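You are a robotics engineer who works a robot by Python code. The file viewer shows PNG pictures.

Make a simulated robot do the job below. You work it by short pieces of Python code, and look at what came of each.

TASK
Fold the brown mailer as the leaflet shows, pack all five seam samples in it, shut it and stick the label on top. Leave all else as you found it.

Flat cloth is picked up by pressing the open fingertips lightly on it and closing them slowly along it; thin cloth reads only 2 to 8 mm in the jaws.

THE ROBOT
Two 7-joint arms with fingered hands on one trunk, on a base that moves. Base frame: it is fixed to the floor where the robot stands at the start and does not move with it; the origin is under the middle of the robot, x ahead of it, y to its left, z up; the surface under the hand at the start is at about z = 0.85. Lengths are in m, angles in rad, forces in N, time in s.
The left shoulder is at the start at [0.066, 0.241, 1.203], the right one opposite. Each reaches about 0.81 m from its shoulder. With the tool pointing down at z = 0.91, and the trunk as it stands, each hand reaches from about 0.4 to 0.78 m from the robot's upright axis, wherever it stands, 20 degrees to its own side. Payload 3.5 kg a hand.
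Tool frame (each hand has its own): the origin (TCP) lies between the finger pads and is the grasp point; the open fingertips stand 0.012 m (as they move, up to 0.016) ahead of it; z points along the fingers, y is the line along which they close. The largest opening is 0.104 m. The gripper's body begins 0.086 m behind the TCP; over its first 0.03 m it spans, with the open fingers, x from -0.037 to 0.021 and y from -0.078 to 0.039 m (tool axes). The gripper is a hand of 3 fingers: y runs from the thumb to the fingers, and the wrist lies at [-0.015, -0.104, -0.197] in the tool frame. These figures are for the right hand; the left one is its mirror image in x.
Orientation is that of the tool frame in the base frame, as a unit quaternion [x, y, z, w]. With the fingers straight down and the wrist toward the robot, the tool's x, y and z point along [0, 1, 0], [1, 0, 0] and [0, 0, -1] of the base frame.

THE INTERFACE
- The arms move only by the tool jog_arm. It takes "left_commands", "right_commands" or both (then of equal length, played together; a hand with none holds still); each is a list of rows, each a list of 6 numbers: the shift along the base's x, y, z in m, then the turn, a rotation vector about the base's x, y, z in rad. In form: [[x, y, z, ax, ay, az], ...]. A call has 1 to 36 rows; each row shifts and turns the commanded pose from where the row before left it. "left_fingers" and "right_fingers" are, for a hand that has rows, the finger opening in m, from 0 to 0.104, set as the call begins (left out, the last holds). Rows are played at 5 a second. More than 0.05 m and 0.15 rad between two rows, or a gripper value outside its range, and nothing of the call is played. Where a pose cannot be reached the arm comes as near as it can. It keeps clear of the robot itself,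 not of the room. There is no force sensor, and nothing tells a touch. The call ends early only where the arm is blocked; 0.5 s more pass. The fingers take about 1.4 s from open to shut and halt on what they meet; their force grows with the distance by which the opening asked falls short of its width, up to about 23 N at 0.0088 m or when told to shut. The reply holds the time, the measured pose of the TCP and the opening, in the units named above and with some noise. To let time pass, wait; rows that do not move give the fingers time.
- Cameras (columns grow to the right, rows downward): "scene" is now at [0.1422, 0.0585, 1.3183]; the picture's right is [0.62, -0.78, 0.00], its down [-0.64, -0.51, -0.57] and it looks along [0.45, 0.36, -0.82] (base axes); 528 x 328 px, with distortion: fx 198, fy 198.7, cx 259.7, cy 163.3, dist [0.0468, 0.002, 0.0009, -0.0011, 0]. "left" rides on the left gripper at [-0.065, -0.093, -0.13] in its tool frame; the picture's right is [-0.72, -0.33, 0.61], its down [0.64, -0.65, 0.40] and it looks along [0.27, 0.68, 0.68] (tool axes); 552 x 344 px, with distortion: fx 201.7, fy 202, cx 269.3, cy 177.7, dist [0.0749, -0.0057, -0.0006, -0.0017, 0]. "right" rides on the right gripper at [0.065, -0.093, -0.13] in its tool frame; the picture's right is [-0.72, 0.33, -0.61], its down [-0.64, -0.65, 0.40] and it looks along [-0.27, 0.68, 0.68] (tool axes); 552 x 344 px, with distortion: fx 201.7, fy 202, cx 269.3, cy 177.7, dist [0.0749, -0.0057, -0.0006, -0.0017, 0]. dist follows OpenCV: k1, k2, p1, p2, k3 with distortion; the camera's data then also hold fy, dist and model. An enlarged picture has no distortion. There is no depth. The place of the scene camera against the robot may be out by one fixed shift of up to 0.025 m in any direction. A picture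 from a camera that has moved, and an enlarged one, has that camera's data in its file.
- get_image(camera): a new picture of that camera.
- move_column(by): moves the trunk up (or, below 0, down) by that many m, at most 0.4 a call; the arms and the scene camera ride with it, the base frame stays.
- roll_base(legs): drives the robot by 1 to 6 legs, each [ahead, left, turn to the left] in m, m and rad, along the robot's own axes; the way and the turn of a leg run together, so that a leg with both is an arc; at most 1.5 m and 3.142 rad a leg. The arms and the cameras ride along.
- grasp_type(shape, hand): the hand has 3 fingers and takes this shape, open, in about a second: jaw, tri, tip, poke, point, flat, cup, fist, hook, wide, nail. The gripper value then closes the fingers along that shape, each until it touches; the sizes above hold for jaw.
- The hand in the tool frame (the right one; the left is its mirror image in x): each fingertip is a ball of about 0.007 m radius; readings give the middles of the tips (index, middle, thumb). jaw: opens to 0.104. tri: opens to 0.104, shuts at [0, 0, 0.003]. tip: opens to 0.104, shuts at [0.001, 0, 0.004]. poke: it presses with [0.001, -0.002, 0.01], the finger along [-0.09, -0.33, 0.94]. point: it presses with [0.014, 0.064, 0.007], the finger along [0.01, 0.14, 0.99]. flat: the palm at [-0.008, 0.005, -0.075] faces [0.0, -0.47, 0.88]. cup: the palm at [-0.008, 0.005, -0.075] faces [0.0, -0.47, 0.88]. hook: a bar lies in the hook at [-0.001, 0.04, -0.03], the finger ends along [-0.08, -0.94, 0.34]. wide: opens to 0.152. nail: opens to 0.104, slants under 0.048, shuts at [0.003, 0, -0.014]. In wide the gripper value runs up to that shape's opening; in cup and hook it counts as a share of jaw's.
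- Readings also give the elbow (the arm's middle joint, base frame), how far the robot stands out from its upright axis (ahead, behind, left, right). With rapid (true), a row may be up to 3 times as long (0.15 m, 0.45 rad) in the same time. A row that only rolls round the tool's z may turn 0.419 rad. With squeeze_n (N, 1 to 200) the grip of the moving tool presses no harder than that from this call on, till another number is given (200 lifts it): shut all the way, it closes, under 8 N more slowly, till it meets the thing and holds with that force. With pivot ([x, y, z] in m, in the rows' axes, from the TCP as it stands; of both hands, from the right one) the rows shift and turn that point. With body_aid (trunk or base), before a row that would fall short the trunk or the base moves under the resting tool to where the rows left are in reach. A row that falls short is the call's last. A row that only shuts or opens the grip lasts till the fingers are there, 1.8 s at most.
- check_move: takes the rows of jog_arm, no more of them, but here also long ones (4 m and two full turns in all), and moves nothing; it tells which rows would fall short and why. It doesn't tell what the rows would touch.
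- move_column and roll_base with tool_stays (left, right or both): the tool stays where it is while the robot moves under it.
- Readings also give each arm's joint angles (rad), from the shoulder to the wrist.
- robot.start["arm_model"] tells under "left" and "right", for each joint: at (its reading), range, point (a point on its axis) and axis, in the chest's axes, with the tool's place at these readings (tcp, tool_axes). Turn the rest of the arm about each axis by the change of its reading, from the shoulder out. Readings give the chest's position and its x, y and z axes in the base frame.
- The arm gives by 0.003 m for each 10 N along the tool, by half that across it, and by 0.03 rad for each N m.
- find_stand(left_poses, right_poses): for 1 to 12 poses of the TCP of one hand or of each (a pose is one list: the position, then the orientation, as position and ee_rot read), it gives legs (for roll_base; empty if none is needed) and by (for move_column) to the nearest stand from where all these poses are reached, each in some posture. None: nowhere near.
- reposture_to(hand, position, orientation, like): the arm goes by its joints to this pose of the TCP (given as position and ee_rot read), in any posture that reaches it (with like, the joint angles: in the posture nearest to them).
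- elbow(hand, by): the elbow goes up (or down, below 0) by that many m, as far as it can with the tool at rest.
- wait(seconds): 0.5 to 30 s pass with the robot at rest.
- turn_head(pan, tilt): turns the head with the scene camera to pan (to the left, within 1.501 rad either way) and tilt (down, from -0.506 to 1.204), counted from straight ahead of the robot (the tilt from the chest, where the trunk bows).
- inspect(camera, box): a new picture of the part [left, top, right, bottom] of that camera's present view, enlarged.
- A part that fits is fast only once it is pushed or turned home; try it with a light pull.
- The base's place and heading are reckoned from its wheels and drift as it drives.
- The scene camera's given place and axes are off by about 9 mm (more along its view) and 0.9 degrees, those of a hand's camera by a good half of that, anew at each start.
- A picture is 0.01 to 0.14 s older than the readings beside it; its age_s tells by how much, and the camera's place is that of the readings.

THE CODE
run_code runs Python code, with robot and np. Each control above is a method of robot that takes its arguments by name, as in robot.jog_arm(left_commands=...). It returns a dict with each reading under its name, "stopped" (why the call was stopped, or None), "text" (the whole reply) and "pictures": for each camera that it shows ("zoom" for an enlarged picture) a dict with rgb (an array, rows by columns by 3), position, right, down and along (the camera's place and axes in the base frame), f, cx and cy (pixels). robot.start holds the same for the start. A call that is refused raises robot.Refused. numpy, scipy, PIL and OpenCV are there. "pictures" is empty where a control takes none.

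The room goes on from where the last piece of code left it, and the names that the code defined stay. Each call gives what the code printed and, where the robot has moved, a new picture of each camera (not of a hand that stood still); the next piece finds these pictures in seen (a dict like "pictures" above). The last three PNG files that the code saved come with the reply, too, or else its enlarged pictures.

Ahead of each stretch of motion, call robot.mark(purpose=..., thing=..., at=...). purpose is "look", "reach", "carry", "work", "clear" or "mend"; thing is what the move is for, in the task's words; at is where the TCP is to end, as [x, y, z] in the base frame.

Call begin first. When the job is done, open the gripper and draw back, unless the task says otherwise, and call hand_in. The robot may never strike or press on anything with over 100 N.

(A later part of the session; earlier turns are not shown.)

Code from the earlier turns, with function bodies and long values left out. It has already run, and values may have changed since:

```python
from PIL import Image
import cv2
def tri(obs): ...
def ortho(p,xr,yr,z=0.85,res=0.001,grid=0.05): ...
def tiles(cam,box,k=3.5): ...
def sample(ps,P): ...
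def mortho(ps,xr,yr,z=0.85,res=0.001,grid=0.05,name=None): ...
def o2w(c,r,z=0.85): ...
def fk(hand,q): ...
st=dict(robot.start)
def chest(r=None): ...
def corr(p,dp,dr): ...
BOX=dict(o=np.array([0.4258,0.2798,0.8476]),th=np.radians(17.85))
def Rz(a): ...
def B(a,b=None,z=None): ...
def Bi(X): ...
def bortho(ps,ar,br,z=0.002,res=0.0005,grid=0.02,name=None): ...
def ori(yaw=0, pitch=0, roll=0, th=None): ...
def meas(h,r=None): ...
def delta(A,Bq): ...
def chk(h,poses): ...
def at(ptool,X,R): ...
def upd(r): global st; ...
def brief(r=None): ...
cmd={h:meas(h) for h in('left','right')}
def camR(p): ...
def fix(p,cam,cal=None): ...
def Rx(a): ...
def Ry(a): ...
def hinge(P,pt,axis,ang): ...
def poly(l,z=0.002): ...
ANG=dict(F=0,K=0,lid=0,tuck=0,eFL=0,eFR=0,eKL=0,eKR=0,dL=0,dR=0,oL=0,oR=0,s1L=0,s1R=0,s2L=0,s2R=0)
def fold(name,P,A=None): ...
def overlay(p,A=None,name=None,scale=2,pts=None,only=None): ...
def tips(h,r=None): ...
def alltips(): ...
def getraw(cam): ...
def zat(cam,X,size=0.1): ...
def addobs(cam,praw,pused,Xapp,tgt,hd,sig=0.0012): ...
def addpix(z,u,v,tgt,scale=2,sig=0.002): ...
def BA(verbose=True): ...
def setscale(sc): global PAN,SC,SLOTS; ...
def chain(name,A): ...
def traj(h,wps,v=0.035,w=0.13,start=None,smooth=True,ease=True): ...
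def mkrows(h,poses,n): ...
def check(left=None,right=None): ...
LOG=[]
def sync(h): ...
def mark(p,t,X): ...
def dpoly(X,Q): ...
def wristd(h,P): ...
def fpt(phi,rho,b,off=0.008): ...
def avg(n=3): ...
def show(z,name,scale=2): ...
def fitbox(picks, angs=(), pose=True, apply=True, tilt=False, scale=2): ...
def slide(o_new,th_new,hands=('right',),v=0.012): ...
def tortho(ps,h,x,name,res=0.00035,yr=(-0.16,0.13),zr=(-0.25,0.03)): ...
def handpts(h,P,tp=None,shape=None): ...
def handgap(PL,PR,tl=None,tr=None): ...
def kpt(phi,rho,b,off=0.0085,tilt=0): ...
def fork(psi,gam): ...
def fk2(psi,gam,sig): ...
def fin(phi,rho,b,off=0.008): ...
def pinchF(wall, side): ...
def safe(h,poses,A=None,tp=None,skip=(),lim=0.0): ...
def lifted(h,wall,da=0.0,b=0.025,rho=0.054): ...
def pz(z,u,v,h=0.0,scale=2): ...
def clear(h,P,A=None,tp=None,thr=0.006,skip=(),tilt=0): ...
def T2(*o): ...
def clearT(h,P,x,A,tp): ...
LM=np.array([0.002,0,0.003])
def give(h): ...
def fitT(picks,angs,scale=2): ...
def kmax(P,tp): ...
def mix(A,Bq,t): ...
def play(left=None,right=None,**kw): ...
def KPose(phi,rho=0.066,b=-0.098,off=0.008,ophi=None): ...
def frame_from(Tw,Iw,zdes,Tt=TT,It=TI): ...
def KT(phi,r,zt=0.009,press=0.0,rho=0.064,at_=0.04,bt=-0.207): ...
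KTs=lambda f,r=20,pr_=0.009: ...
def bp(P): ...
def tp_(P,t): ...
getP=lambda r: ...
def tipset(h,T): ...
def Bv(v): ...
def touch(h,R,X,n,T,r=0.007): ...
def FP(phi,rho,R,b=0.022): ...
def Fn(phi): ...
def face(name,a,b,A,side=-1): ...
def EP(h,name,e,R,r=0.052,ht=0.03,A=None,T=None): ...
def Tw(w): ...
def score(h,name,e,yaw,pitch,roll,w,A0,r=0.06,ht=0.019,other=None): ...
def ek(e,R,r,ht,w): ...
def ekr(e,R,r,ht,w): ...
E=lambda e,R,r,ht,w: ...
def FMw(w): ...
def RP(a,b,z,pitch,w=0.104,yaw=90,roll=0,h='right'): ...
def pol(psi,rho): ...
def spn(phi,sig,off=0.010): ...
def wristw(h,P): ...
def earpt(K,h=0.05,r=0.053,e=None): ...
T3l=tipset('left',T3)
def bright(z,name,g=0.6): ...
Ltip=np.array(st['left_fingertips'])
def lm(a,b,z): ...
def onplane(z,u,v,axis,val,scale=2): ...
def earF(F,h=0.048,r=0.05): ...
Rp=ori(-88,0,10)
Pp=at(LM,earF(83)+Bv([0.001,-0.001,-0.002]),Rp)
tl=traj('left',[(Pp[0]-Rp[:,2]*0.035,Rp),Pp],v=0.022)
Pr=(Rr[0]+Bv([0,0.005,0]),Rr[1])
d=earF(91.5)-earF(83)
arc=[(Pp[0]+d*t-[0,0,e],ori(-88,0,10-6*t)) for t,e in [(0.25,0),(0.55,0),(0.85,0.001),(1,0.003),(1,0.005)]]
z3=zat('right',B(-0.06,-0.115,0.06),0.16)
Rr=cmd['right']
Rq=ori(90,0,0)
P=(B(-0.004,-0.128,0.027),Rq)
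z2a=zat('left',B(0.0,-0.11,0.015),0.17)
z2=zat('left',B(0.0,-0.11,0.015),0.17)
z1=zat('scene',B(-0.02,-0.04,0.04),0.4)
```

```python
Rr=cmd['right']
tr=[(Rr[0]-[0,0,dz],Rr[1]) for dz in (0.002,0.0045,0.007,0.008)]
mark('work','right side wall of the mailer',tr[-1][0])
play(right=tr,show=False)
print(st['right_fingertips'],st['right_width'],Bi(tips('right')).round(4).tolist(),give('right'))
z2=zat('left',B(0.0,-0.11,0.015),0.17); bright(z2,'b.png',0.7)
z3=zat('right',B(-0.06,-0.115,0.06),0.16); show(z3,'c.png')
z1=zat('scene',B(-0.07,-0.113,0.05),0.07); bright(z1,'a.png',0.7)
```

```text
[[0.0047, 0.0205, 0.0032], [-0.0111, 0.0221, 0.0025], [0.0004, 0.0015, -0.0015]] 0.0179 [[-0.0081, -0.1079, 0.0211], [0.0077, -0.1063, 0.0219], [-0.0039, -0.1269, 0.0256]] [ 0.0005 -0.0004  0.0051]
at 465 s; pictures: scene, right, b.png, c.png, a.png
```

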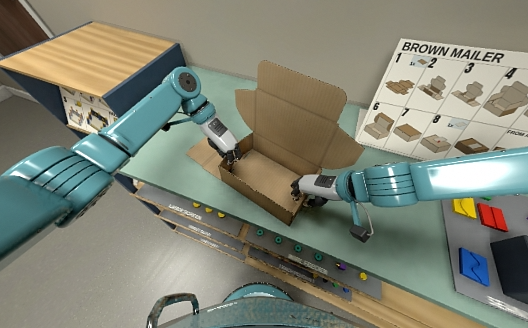

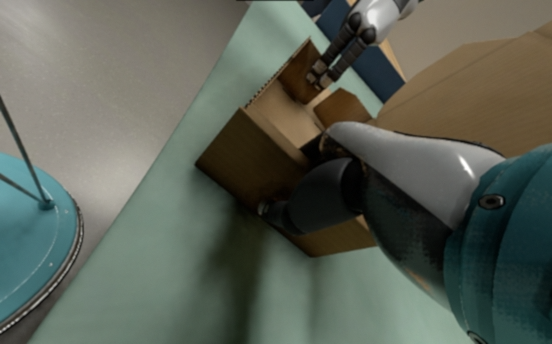

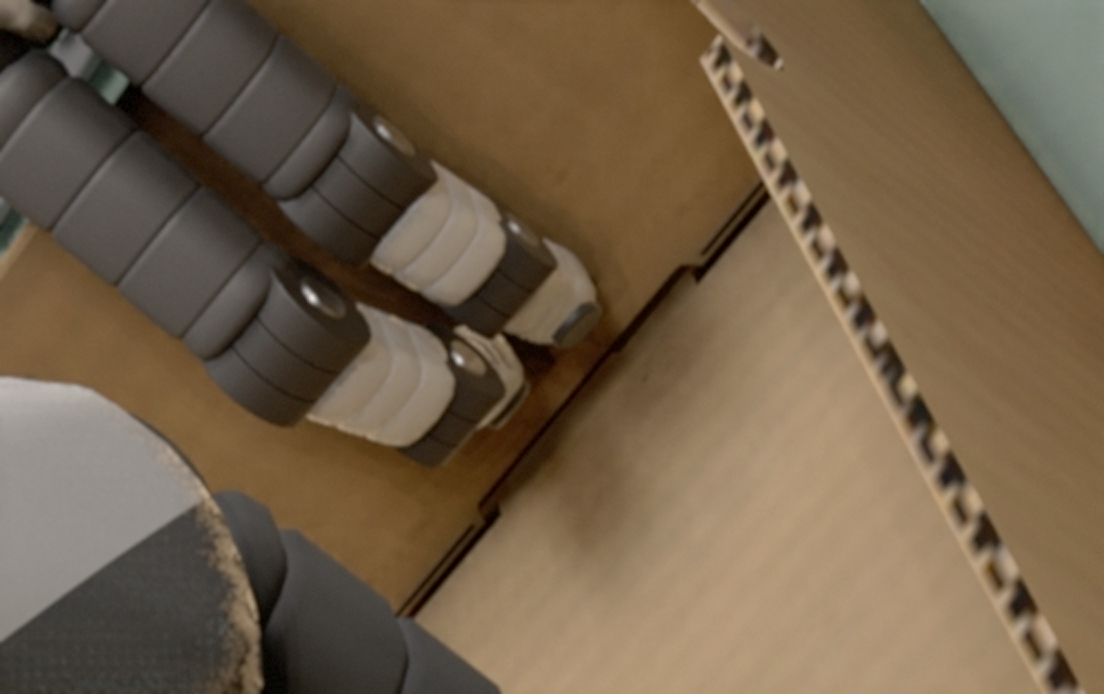

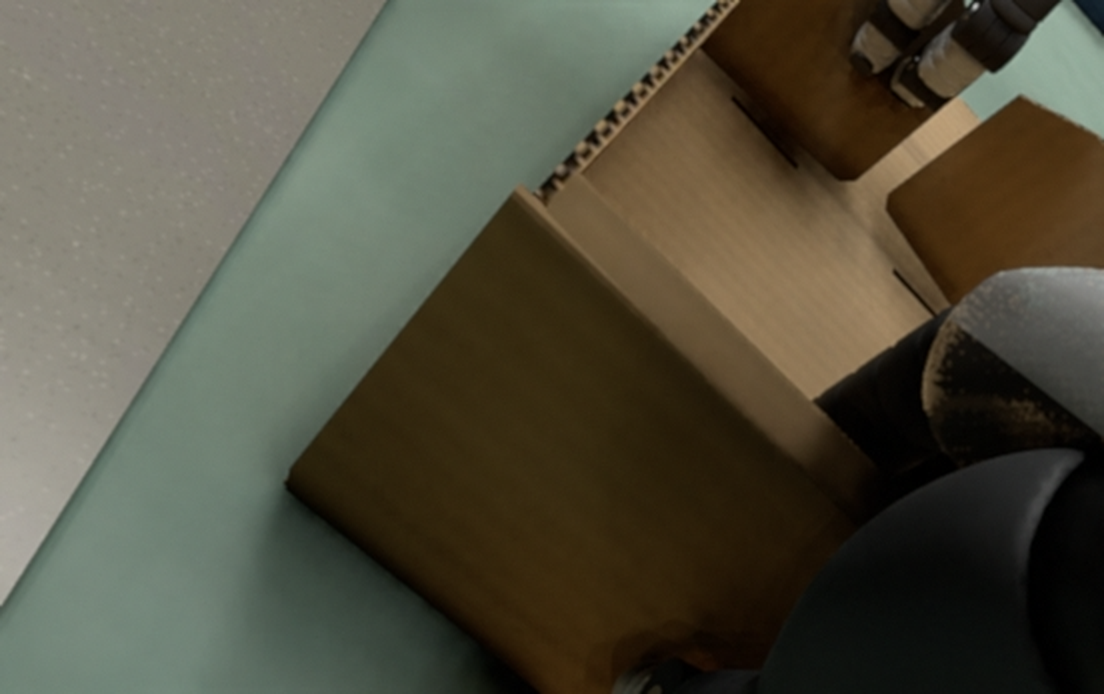

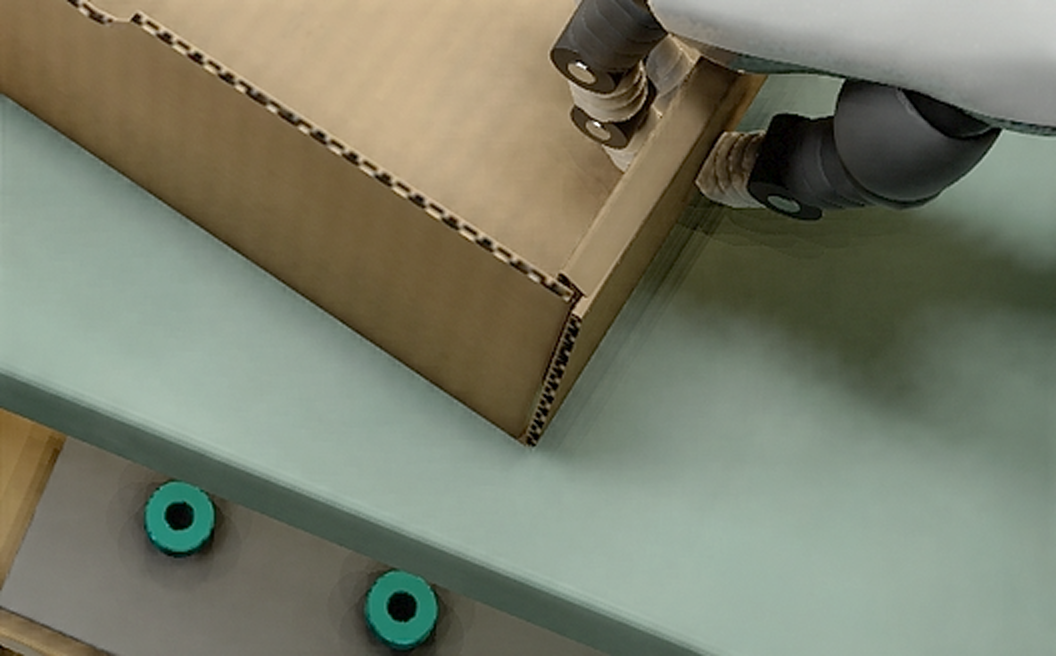

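```python
rg=T2((z1,566,274),(z3,580,175)); print('ridge',rg,'outer top',T2((z1,579,317),(z3,519,188)),'foot',T2((z1,531,446),(z3,286,484)))
r2=onplane(z3,812,399,2,rg[0][2]); print(r2)
rb=rg[0][1]+(r2[1]-rg[0][1])*0.3; ra=rg[0][0]+0.009
IDX=np.array([-0.006,0.0013,0.0031])
Rl=ori(-90,0,29)
def li(a,b,z): return at(IDX,B(a,b,z),Rl)
Pa=li(ra,rb-0.001,0.097)
print(handgap(Pa,cmd['right'],Ltip,Tw(0.02)),handgap(li(ra,rb,0.08),cmd['right'],Ltip,Tw(0.02)))
P0=cmd['left']
up=[(P0[0]-P0[1][:,2]*d,P0[1]) for d in (0.003,0.02,0.045)]
way=[(B(-0.04,0.085,0.112),ori(-90,0,16)),(B(-0.058,0.0,0.114),Rl),li(ra-0.002,rb+0.025,0.103),Pa]
tl=traj('left',way,start=up[-1],v=0.035)
print([handgap(p,cmd['right'],Ltip,Tw(0.02))[0] for p in tl],[clear('left',p,ANG,tp=Ltip,thr=0.005) for p in tl])
mark('clear','front left ear of the mailer',up[-1][0])
play(left=up,lf=0.022,show=False)
mark('reach','top of the right side wall of the mailer',Pa[0])
play(left=tl,lf=0.0,show=False)
brief()
z3=zat('right',B(-0.06,-0.115,0.08),0.16); z2=zat('left',B(-0.04,-0.11,0.06),0.2)
show(z2,'b.png');show(z3,'c.png')
```

```text
ridge (array([-0.0706, -0.1145,  0.084 ]), [0.0011, 0.0011]) outer top (array([-0.0749, -0.1206,  0.0805]), [0.001, 0.001]) foot (array([-0.0742, -0.1214,  0.0034]), [0.0007, 0.0007])
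[-0.03   -0.1141  0.084 ]
(0.017, 'finger', 'palm') (0.017, 'finger', 'palm')
[0.177, 0.159, 0.135, 0.108, 0.084, 0.059, 0.037, 0.023, 0.017] [{}, {}, {}, {}, {}, {}, {}, {}, {}]
left box [-0.0597 -0.1122  0.104 ] err [-0.0018  0.0019  0.0014] rot [0.0007 0.008  0.0019] w 0.0002 jaw q [0.581, 0.216, -0.955, 2.032, 0.927, -1.351, -1.122]
    tips [[-0.0632, -0.1153, 0.0978], [-0.0481, -0.1136, 0.1065], [-0.0584, -0.1122, 0.1039]] elbow [-0.3609  0.113   0.1659]
right box [-0.0023 -0.125   0.0231] err [0.0017 0.003  0.0041] rot [ 0.0068 -0.0051 -0.0035] w 0.0181 jaw q [1.442, 0.857, -2.121, 2.138, 0.429, -0.576, 0.937]
    tips [[-0.0069, -0.1045, 0.02], [0.0089, -0.1029, 0.0208], [-0.0026, -0.1234, 0.0245]] elbow [ 0.1094 -0.4559  0.3657]
stopped None t 468.4
at 468 s; pictures: scene, left, b.png, c.png
```

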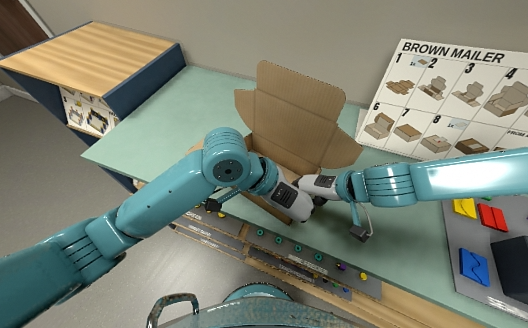

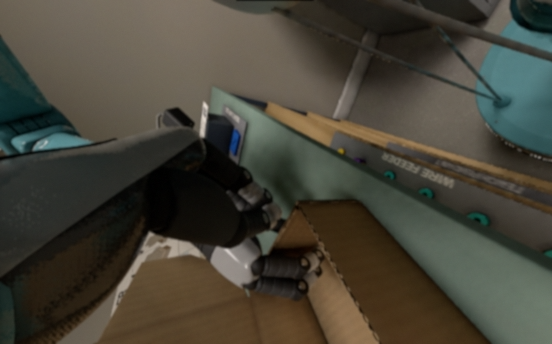

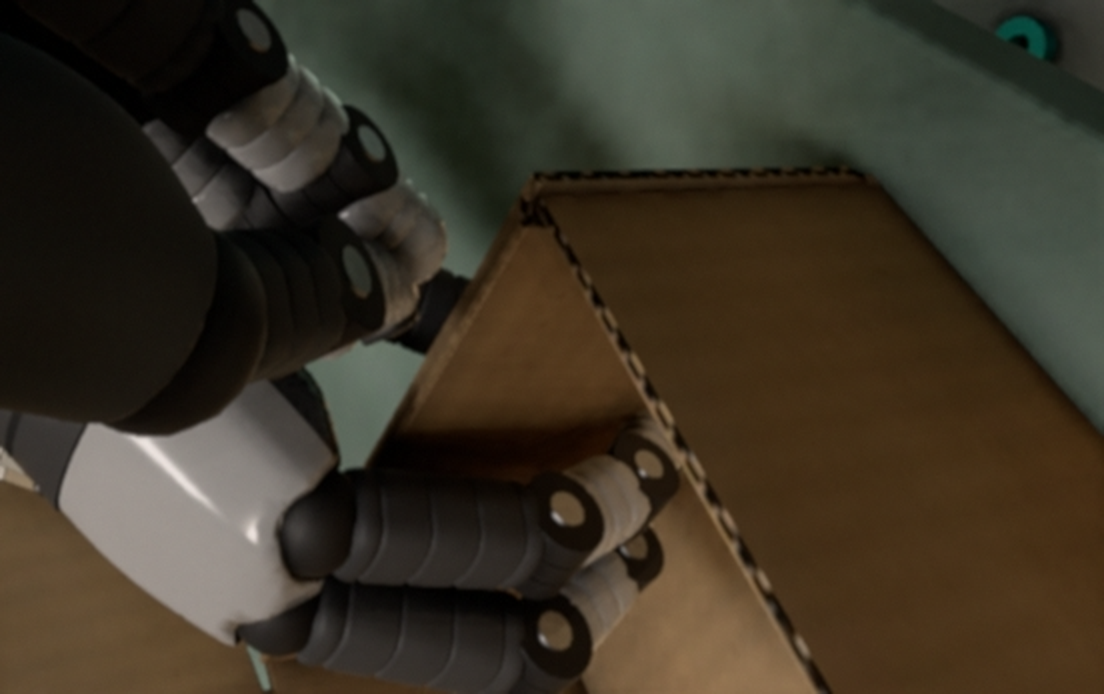

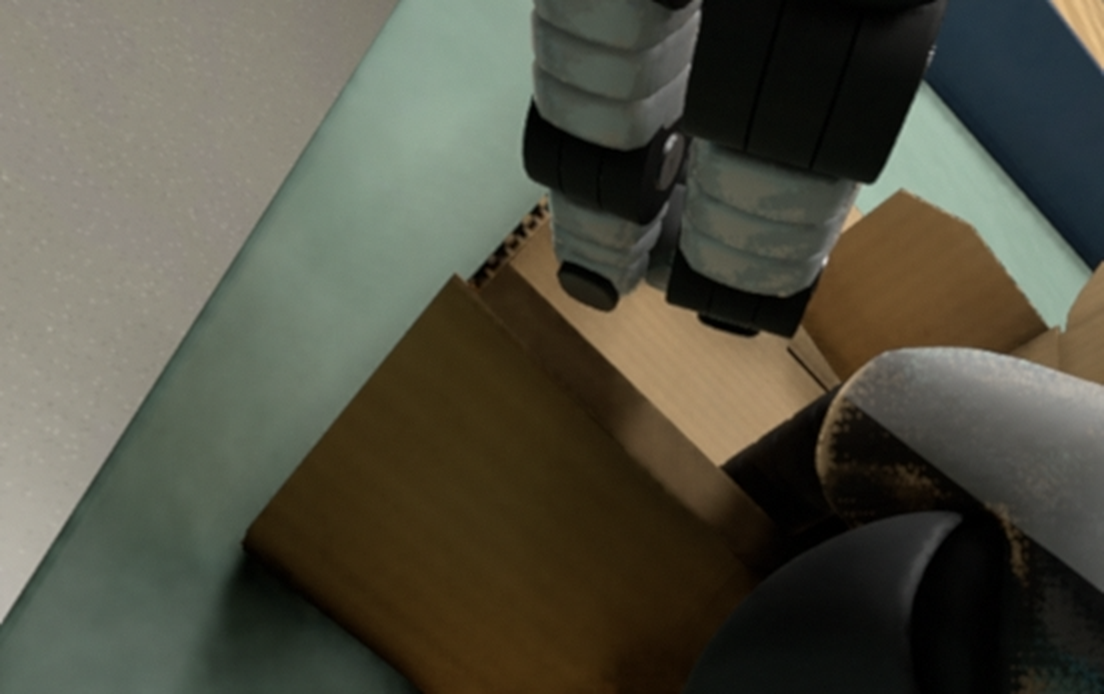

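```python
rg=T2((z2,522,221),(z3,510,262)); print('ridge',rg,'outer',T2((z2,534,176),(z3,456,275)))
tip=Bi(tips('left'))[0]
db=rg[0][1]-0.001-tip[1]; print(db)
L0=cmd['left']
tl=[(L0[0]+Bv([0.002,db,-dz]),L0[1]) for dz in (0.003,0.008,0.012,0.016,0.019,0.019)]
mark('work','top of the right side wall of the mailer',tl[-1][0])
play(left=tl,show=False)
brief(); print(LOG[-1][:50],LOG[-1][-120:])
z3=zat('right',B(-0.06,-0.115,0.08),0.16); z2=zat('left',B(-0.04,-0.11,0.06),0.2)
show(z2,'b.png');show(z3,'c.png')
```

```text
ridge (array([-0.0719, -0.1135,  0.0832]), [0.0006, 0.0006]) outer (array([-0.0758, -0.1194,  0.0798]), [0.0004, 0.0004])
0.0007658306034551005
left box [-0.0565 -0.1137  0.0921] err [-0.0006 -0.0004  0.0085] rot [-0.0071 -0.0059 -0.0007] w 0.0002 jaw q [0.56, 0.225, -0.963, 2.005, 0.92, -1.304, -1.162]
    tips [[-0.0603, -0.1161, 0.0854], [-0.0465, -0.1156, 0.0942], [-0.0548, -0.1099, 0.0905]] elbow [-0.3697  0.1095  0.1645]
right box [-0.0024 -0.1251  0.0231] err [0.0016 0.0029 0.0041] rot [ 0.0088 -0.0048 -0.0035] w 0.0181 jaw q [1.442, 0.857, -2.121, 2.138, 0.429, -0.576, 0.937]
    tips [[-0.0074, -0.105, 0.0201], [0.0088, -0.1031, 0.0208], [-0.0027, -0.1236, 0.0245]] elbow [ 0.1094 -0.4559  0.3657]
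stopped None t 470.1
clock: 470.1
left_position: [0.3164, 0.1659, 0.943 t axes: [[0.9413, 0.3287, -0.0772], [-0.3297, 0.9441, -0.0003], [0.0728, 0.0257, 0.997]]
head pan, tilt: [-0.002, 0.949]
at 472 s; pictures: scene, left, b.png, c.png
```

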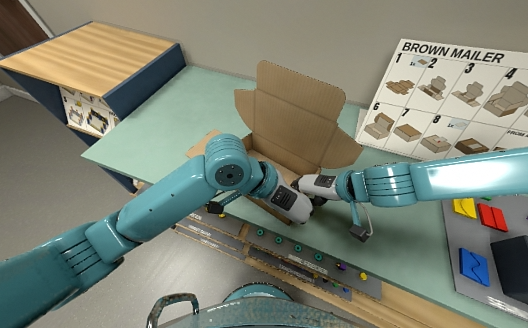

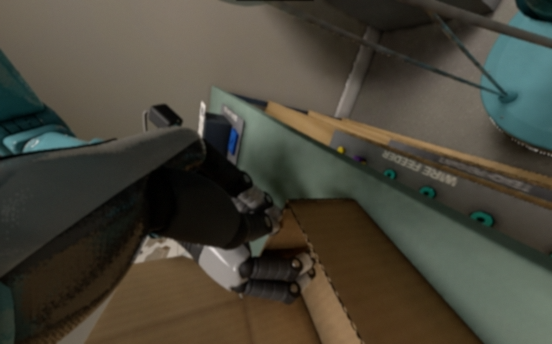

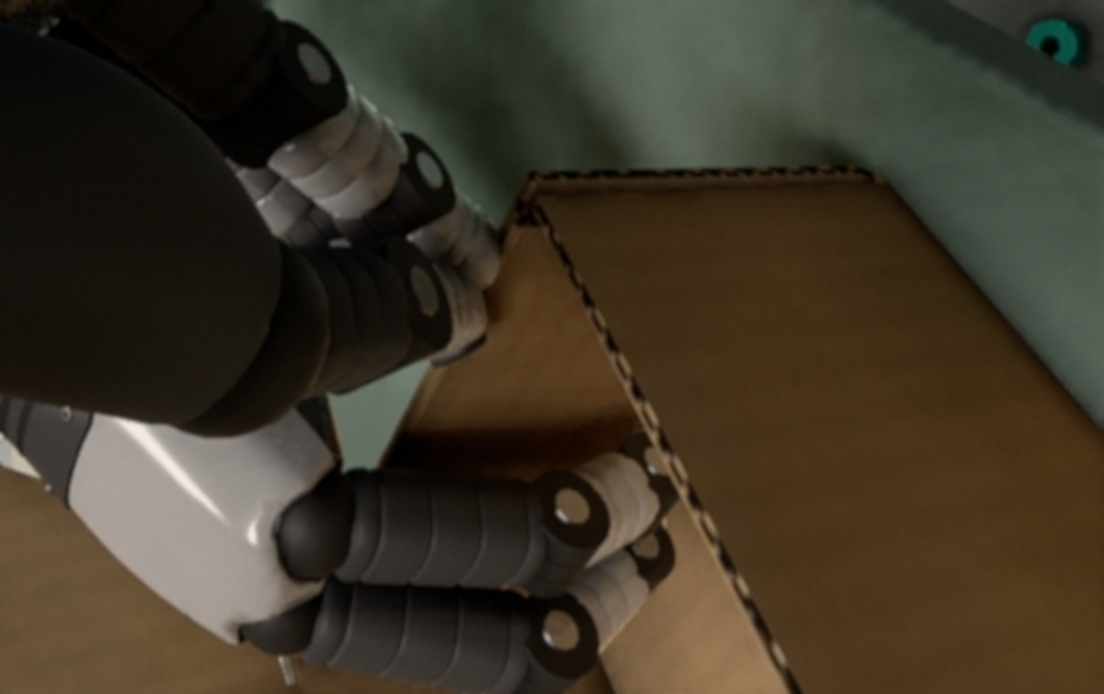

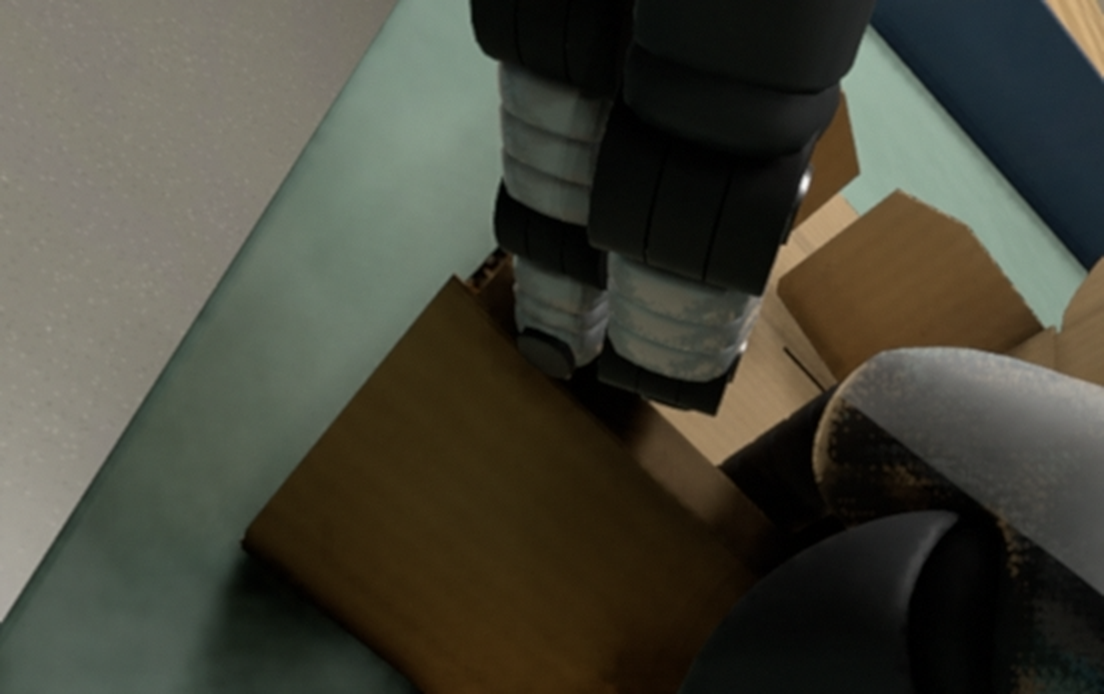

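```python
def strip():
    z=zat('right',B(-0.04,-0.116,0.082),0.06); return z
zs=[strip()]
for i in range(3):
    L0=cmd['left']
    play(left=[(L0[0]+Bv([0.0005,0.0005,-0.003]),L0[1])],show=False)
    print(give('left'),Bi(tips('left'))[[0,2]].round(4).tolist(),give('right'))
    zs.append(strip())
    if Bi(tips('left'))[0][2]<0.0825: break
ims=[cv2.resize(z['rgb'],None,fx=1,fy=1) for z in zs]
while len(ims)<4: ims.append(ims[-1]*0)
im=np.vstack([np.hstack(ims[:2]),np.hstack(ims[2:4])])
Image.fromarray(np.clip((im/255.)**0.7*265,0,255).astype(np.uint8)).save('a.png')
```

```text
[-0.0011 -0.0012  0.0114] [[-0.0603, -0.1164, 0.0853], [-0.0548, -0.1103, 0.0904]] [0.0019 0.0028 0.0043]
[-0.0012 -0.0022  0.015 ] [[-0.0588, -0.1154, 0.0859], [-0.0527, -0.1093, 0.0908]] [0.0018 0.0028 0.0043]
[-0.0017 -0.003   0.0178] [[-0.0596, -0.1152, 0.0863], [-0.0527, -0.1096, 0.0906]] [0.0016 0.0027 0.0044]
at 481 s; pictures: scene, a.png
```

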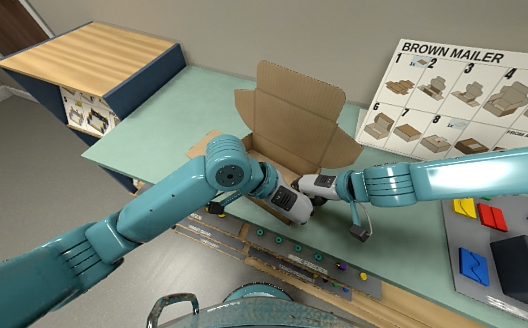

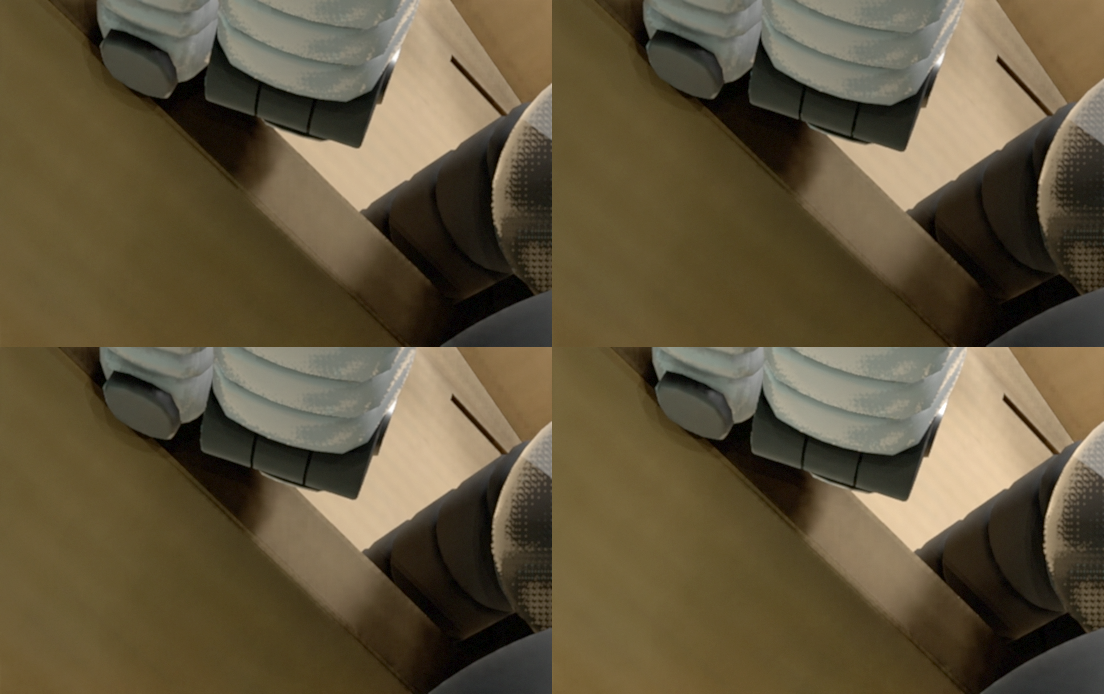

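```python
import inspect as _insp
print(brief() if callable(brief) else brief)
print(BOX, ANG)
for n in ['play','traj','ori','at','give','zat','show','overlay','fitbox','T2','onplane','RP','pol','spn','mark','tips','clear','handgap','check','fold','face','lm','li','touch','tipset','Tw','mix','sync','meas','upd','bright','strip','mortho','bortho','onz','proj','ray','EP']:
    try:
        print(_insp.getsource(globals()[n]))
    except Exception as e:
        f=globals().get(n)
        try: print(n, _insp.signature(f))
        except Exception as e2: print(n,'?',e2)
```

```text
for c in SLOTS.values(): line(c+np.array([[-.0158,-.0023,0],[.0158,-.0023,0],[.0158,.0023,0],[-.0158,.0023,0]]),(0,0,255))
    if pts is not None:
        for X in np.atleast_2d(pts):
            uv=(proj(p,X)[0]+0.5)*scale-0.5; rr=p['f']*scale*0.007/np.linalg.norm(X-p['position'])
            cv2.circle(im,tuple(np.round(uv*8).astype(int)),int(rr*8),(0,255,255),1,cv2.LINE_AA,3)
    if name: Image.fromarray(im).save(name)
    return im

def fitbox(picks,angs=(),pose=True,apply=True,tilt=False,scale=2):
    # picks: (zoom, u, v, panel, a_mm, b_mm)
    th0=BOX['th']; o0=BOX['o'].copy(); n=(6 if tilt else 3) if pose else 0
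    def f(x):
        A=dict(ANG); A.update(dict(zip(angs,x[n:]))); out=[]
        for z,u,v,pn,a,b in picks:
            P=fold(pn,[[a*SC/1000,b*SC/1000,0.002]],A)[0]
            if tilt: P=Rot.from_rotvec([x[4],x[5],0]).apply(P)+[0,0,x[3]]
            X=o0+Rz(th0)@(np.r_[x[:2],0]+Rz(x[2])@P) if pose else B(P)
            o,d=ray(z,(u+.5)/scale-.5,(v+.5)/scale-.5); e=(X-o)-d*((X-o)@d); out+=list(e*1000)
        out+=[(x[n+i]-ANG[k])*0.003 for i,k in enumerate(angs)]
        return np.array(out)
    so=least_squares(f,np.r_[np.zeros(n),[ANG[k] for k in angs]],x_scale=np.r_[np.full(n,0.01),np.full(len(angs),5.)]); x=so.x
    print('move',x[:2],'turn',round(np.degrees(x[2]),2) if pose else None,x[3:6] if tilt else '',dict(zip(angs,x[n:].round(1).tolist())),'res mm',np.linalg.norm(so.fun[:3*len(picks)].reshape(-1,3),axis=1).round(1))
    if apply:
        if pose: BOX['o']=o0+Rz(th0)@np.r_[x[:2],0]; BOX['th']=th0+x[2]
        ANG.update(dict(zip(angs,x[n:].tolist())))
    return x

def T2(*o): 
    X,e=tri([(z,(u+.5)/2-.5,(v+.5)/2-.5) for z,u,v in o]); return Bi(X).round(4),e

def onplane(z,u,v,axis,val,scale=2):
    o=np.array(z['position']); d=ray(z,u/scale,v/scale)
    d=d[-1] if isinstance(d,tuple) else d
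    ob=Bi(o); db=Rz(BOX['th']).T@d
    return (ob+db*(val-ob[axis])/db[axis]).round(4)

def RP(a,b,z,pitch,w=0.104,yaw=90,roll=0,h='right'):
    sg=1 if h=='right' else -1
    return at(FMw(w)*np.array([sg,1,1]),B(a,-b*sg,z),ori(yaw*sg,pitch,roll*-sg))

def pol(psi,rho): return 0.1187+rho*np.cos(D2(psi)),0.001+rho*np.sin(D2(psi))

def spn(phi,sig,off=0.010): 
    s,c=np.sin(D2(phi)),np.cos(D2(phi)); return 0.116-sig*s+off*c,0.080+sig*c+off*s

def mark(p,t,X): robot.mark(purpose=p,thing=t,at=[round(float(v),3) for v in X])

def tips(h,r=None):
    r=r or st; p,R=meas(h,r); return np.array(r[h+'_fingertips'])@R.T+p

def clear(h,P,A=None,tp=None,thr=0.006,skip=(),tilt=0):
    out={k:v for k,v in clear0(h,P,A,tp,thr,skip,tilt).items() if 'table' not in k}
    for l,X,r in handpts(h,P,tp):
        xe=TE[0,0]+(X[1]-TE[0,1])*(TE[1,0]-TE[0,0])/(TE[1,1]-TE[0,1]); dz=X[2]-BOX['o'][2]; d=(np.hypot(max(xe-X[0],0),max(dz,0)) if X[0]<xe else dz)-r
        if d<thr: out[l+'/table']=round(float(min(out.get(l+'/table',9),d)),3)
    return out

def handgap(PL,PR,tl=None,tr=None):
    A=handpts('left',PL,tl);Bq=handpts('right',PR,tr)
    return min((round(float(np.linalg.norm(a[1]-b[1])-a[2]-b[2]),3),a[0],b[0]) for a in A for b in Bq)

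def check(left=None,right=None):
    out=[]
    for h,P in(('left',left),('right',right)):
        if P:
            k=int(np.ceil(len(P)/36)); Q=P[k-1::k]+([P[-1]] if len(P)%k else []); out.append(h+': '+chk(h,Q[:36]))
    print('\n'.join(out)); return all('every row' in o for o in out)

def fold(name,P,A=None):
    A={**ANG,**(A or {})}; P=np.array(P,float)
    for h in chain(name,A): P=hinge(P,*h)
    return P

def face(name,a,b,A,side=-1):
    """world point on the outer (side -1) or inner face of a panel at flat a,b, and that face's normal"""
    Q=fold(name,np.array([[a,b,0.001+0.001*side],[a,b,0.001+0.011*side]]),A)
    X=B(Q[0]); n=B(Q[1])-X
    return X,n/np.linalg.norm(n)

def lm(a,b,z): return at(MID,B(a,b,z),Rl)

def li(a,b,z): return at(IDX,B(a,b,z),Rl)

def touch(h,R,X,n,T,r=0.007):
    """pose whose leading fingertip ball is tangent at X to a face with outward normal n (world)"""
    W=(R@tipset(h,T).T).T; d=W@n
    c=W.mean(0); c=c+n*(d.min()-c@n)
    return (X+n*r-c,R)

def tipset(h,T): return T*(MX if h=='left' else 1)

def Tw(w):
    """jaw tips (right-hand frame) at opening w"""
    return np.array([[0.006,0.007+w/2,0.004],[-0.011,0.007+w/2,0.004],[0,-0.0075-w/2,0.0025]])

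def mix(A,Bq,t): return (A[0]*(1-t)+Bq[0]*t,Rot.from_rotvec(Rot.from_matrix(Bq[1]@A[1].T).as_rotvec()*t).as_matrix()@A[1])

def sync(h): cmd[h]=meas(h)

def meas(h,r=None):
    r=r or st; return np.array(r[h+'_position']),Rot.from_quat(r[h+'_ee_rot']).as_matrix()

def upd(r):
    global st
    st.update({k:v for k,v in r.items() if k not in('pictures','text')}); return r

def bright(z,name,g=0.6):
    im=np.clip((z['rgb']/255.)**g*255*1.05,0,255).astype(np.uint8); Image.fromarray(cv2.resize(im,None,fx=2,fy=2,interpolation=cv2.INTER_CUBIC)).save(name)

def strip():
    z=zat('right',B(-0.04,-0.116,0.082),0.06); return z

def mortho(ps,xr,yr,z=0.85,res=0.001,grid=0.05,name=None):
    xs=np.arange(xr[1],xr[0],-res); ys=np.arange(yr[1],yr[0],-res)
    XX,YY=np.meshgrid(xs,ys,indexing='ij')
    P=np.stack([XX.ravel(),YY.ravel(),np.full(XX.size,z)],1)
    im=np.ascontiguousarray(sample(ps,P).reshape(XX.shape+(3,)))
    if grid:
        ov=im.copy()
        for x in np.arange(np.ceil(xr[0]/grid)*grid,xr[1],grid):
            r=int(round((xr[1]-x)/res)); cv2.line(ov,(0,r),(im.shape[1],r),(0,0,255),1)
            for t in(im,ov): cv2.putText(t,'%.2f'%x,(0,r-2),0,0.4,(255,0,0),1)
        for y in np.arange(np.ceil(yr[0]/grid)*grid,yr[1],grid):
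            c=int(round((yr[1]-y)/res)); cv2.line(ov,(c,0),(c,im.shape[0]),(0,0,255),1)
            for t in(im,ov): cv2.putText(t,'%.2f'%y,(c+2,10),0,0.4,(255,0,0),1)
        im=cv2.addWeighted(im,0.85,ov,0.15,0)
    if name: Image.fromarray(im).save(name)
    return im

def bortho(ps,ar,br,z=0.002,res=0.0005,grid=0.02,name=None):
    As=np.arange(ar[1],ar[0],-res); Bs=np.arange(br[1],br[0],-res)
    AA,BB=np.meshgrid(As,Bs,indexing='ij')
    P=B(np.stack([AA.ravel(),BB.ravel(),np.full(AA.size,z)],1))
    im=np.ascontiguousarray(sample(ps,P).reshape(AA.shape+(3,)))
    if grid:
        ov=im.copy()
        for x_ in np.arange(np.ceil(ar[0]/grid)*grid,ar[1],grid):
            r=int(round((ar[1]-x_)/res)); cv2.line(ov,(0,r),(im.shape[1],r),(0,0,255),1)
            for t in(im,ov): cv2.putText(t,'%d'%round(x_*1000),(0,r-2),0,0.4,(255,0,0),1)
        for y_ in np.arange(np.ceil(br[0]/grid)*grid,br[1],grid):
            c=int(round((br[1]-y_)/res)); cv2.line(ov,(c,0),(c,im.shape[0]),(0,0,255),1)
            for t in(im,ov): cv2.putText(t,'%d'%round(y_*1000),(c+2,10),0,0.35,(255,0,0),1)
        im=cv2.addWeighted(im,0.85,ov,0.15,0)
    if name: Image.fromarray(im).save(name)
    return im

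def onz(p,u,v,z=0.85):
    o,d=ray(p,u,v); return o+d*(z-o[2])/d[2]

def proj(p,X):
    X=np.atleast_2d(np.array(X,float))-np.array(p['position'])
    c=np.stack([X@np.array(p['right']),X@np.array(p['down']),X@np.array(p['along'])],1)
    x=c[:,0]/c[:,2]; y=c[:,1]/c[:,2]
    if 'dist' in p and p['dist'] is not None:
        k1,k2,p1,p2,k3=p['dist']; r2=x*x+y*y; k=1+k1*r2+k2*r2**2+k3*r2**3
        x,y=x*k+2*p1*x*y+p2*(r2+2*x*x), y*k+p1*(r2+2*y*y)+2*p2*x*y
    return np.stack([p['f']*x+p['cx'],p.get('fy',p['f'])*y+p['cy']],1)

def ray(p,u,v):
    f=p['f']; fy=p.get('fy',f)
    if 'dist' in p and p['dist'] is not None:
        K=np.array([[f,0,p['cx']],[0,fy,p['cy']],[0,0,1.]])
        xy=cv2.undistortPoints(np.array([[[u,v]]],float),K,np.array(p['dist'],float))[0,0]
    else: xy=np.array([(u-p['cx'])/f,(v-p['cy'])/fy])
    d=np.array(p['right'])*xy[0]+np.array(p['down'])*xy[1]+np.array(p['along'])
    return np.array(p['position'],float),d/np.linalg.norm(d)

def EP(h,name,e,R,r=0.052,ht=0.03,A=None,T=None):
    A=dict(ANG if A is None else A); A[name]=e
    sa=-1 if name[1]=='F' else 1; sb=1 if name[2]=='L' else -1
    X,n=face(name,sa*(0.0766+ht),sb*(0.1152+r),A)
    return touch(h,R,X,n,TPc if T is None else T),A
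at 481 s; pictures: none, as the robot has not moved
```

```python
print(BOX, {k:round(v,1) for k,v in ANG.items()})
print(Bi(cmd['left'][0]),Bi(cmd['right'][0]), Ltip)
```

```text
{'o': array([0.403 , 0.2588, 0.8514]), 'th': np.float64(-0.2896374154244779)} {'F': 90.5, 'K': 87, 'lid': 1, 'tuck': 0, 'eFL': 87, 'eFR': 90, 'eKL': 74, 'eKR': 90, 'dL': 0, 'dR': 0, 'oL': 0, 'oR': 90.5, 's1L': 0, 's1R': 70, 's2L': 0, 's2R': 110}
[-0.0544 -0.1118  0.0746] [-0.004 -0.128  0.019] [[-0.006   0.0013  0.0031]
 [ 0.0102  0.0002  0.0031]
 [ 0.0004 -0.0063  0.003 ]]
at 481 s; pictures: none, as the robot has not moved
```

```python
brief()
zs=zat('scene',B(0,-0.11,0.04),0.25); show(zs,'a.png')
zl=zat('left',B(0,-0.112,0.03),0.22); bright(zl,'b.png',0.7)
zr=zat('right',B(-0.04,-0.116,0.06),0.15); bright(zr,'c.png',0.7)
```

```text
left box [-0.056  -0.1148  0.0924] err [-0.0017 -0.003   0.0178] rot [-0.0116 -0.0149 -0.0021] w 0.0002 jaw q [0.557, 0.225, -0.965, 2.0, 0.925, -1.292, -1.171]
    tips [[-0.0596, -0.1152, 0.0863], [-0.0461, -0.1167, 0.0946], [-0.0527, -0.1096, 0.0906]] elbow [-0.367   0.1111  0.1674]
right box [-0.0024 -0.1253  0.0234] err [0.0016 0.0027 0.0044] rot [ 0.0113 -0.0085 -0.0035] w 0.0172 jaw q [1.442, 0.857, -2.121, 2.136, 0.428, -0.576, 0.937]
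    tips [[-0.0071, -0.1043, 0.0208], [0.0101, -0.1031, 0.0212], [-0.0027, -0.1237, 0.0248]] elbow [ 0.1094 -0.4559  0.3657]
stopped None t 479.5
at 487 s; pictures: a.png, b.png, c.png
```

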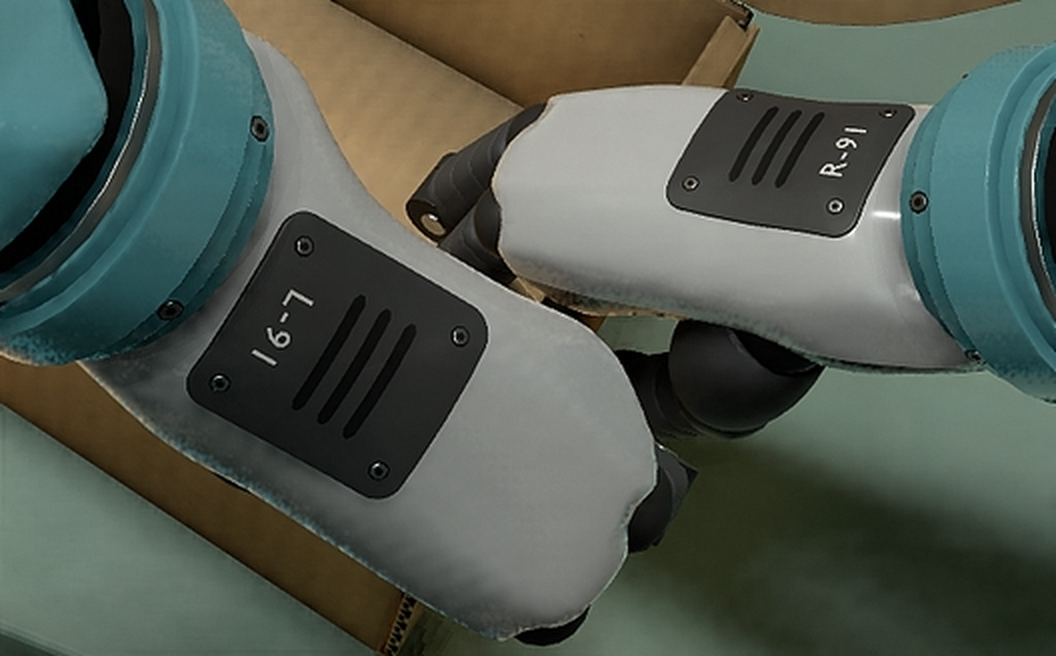

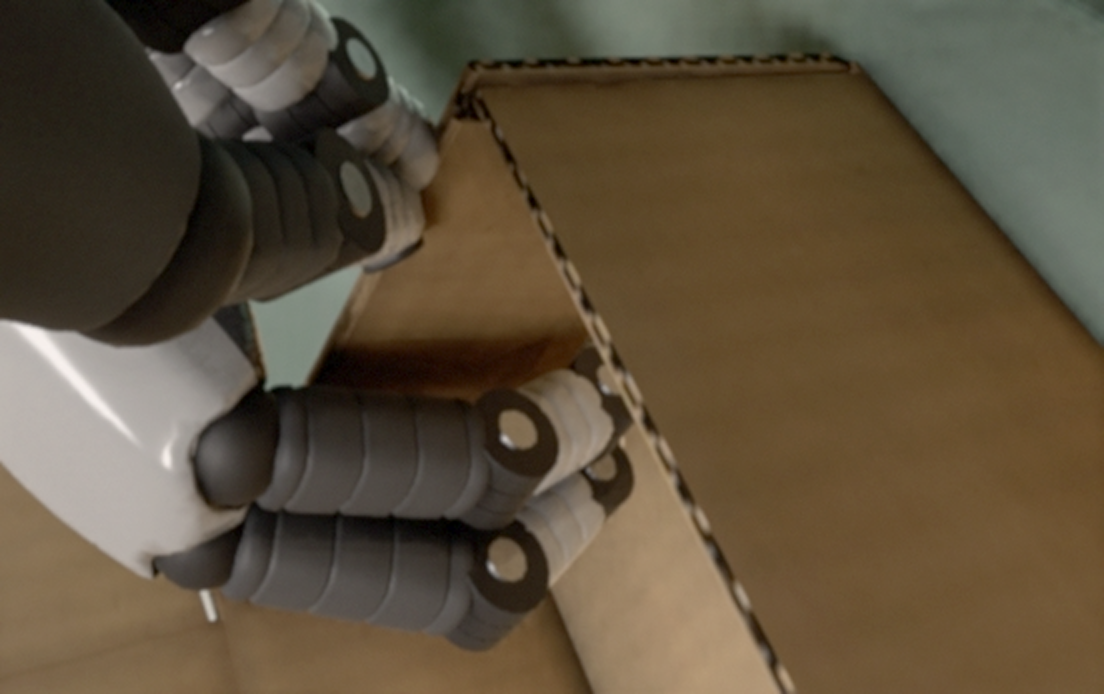

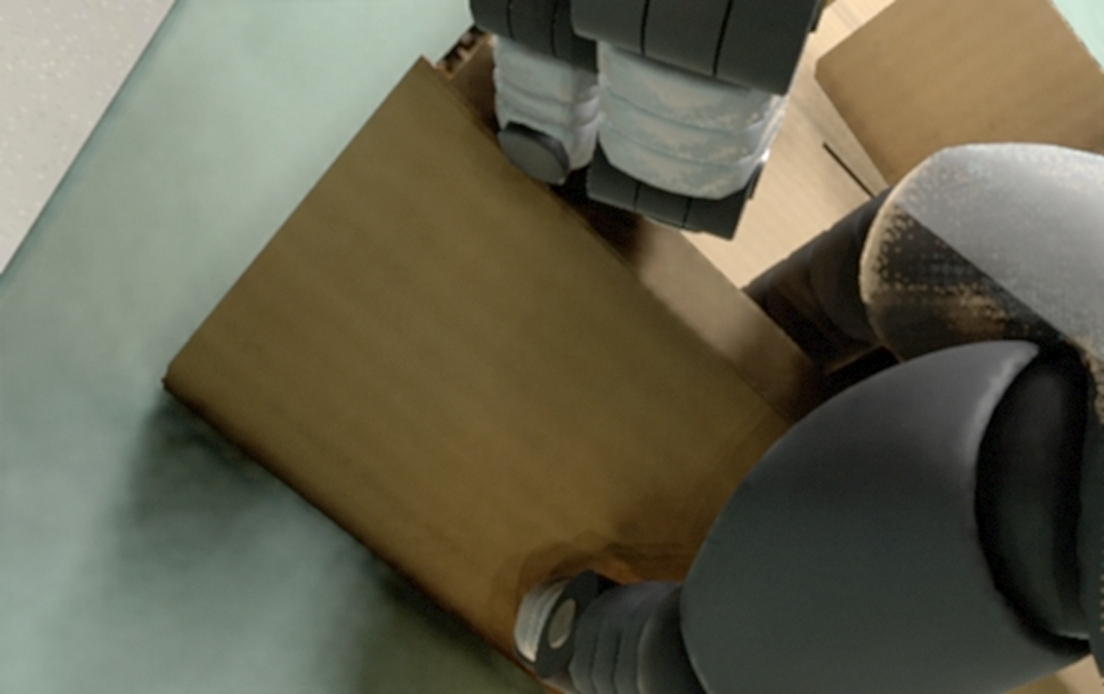

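```python
mark('work','right side wall of the mailer: tabs into their slots',cmd['right'][0])
r=play(right=[cmd['right']]*5,rf=0.0,squeeze_n=8)
print(r['text'][:200])
zr=zat('right',B(-0.05,-0.116,0.08),0.07); bright(zr,'c.png',0.7)
zs=zat('scene',B(0.07,-0.115,0.07),0.08); bright(zs,'a.png',0.7)
```

```text
left box [-0.056  -0.1148  0.0924] err [-0.0016 -0.003   0.0178] rot [-0.0137 -0.0108 -0.0044] w 0.0002 jaw q [0.557, 0.225, -0.965, 2.0, 0.925, -1.292, -1.169]
    tips [[-0.0595, -0.1152, 0.0863], [-0.046, -0.1167, 0.0945], [-0.0526, -0.1096, 0.0905]] elbow [-0.367   0.1111  0.1674]
right box [-0.0038 -0.1268  0.0231] err [0.0002 0.0012 0.0041] rot [ 0.0051 -0.0073 -0.0055] w 0.0151 jaw q [1.44, 0.853, -2.121, 2.133, 0.428, -0.576, 0.939]
    tips [[-0.01, -0.1053, 0.0195], [0.0079, -0.1046, 0.0206], [-0.0042, -0.1263, 0.0219]] elbow [ 0.1061 -0.4508  0.3641]
stopped None t 488.3
clock: 488.3
left_position: [0.3166, 0.1647, 0.9438]
left_ee_rot: [0.957, -0.14, 0.252, 0.044]
left_width: 0.0002
left_shape: jaw
left_fingertips: [[-0.0061, 0.0003, 0.0035], [0.0097, 0.0019, 0.0031],
at 491 s; pictures: scene, c.png, a.png
```

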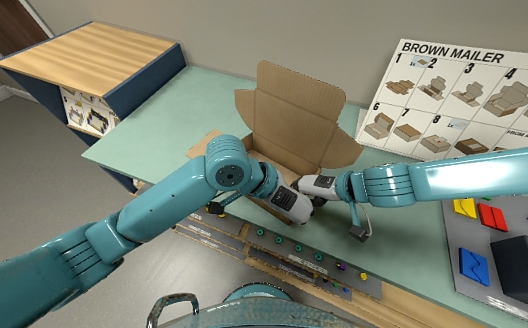

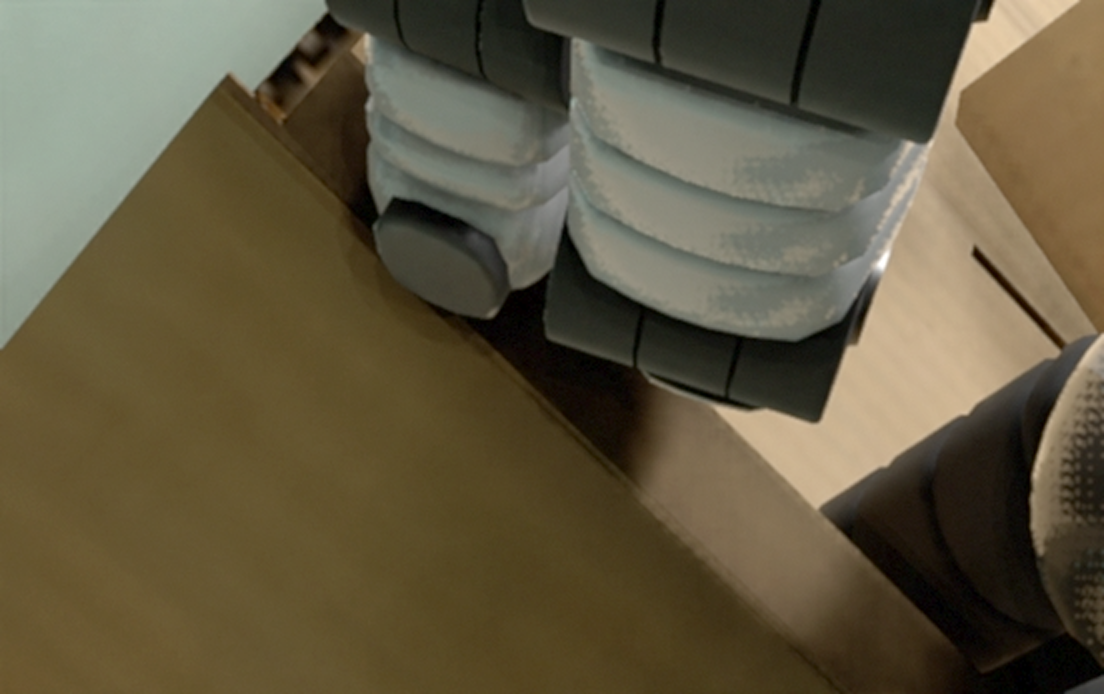

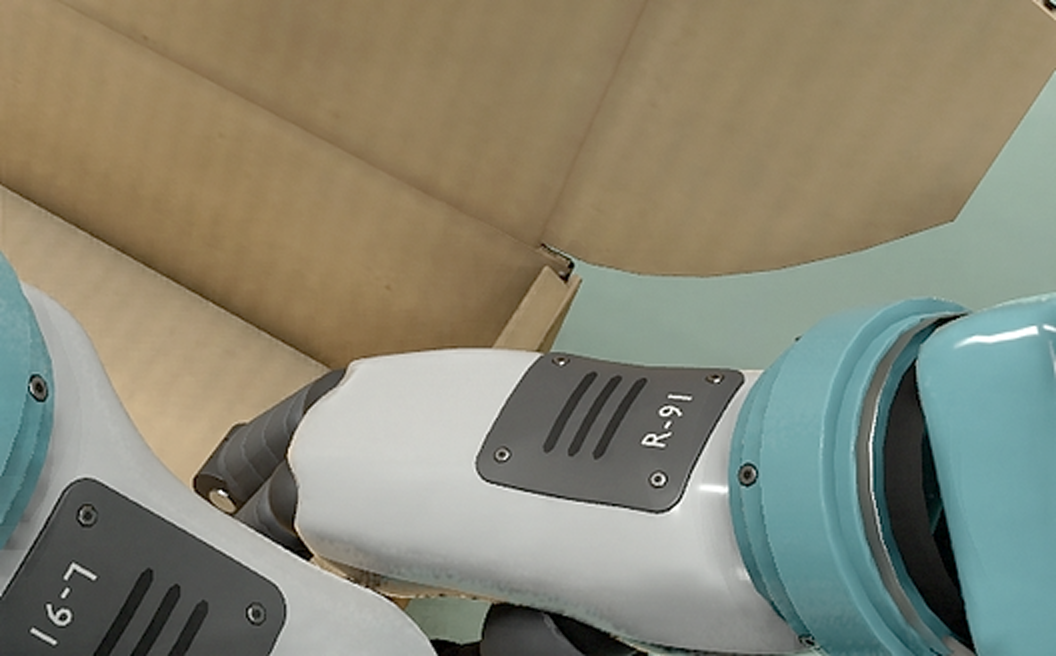

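```python
r=play(right=[cmd['right']]*5,rf=0.042,squeeze_n=200)
zr=zat('right',B(-0.05,-0.116,0.08),0.07); bright(zr,'c.png',0.7)
zs=zat('scene',B(0.07,-0.115,0.07),0.08); bright(zs,'a.png',0.7)
zl=zat('left',B(0,-0.112,0.03),0.22); bright(zl,'b.png',0.7)
```

```text
left box [-0.0559 -0.115   0.0924] err [-0.0015 -0.0032  0.0178] rot [-0.0137 -0.0108 -0.0044] w 0.0002 jaw q [0.557, 0.225, -0.965, 2.0, 0.925, -1.292, -1.169]
    tips [[-0.0595, -0.1154, 0.0863], [-0.0459, -0.1169, 0.0945], [-0.0525, -0.1097, 0.0905]] elbow [-0.367   0.1111  0.1674]
right box [-0.0037 -0.1292  0.0198] err [ 0.0003 -0.0012  0.0008] rot [-0.0011 -0.0062 -0.0035] w 0.0401 jaw q [1.436, 0.852, -2.126, 2.131, 0.429, -0.576, 0.935]
    tips [[-0.0095, -0.0998, 0.0159], [0.0074, -0.1006, 0.016], [-0.0043, -0.1566, 0.0174]] elbow [ 0.1097 -0.4539  0.3619]
stopped None t 496.8
at 501 s; pictures: scene, right, c.png, a.png, b.png
```

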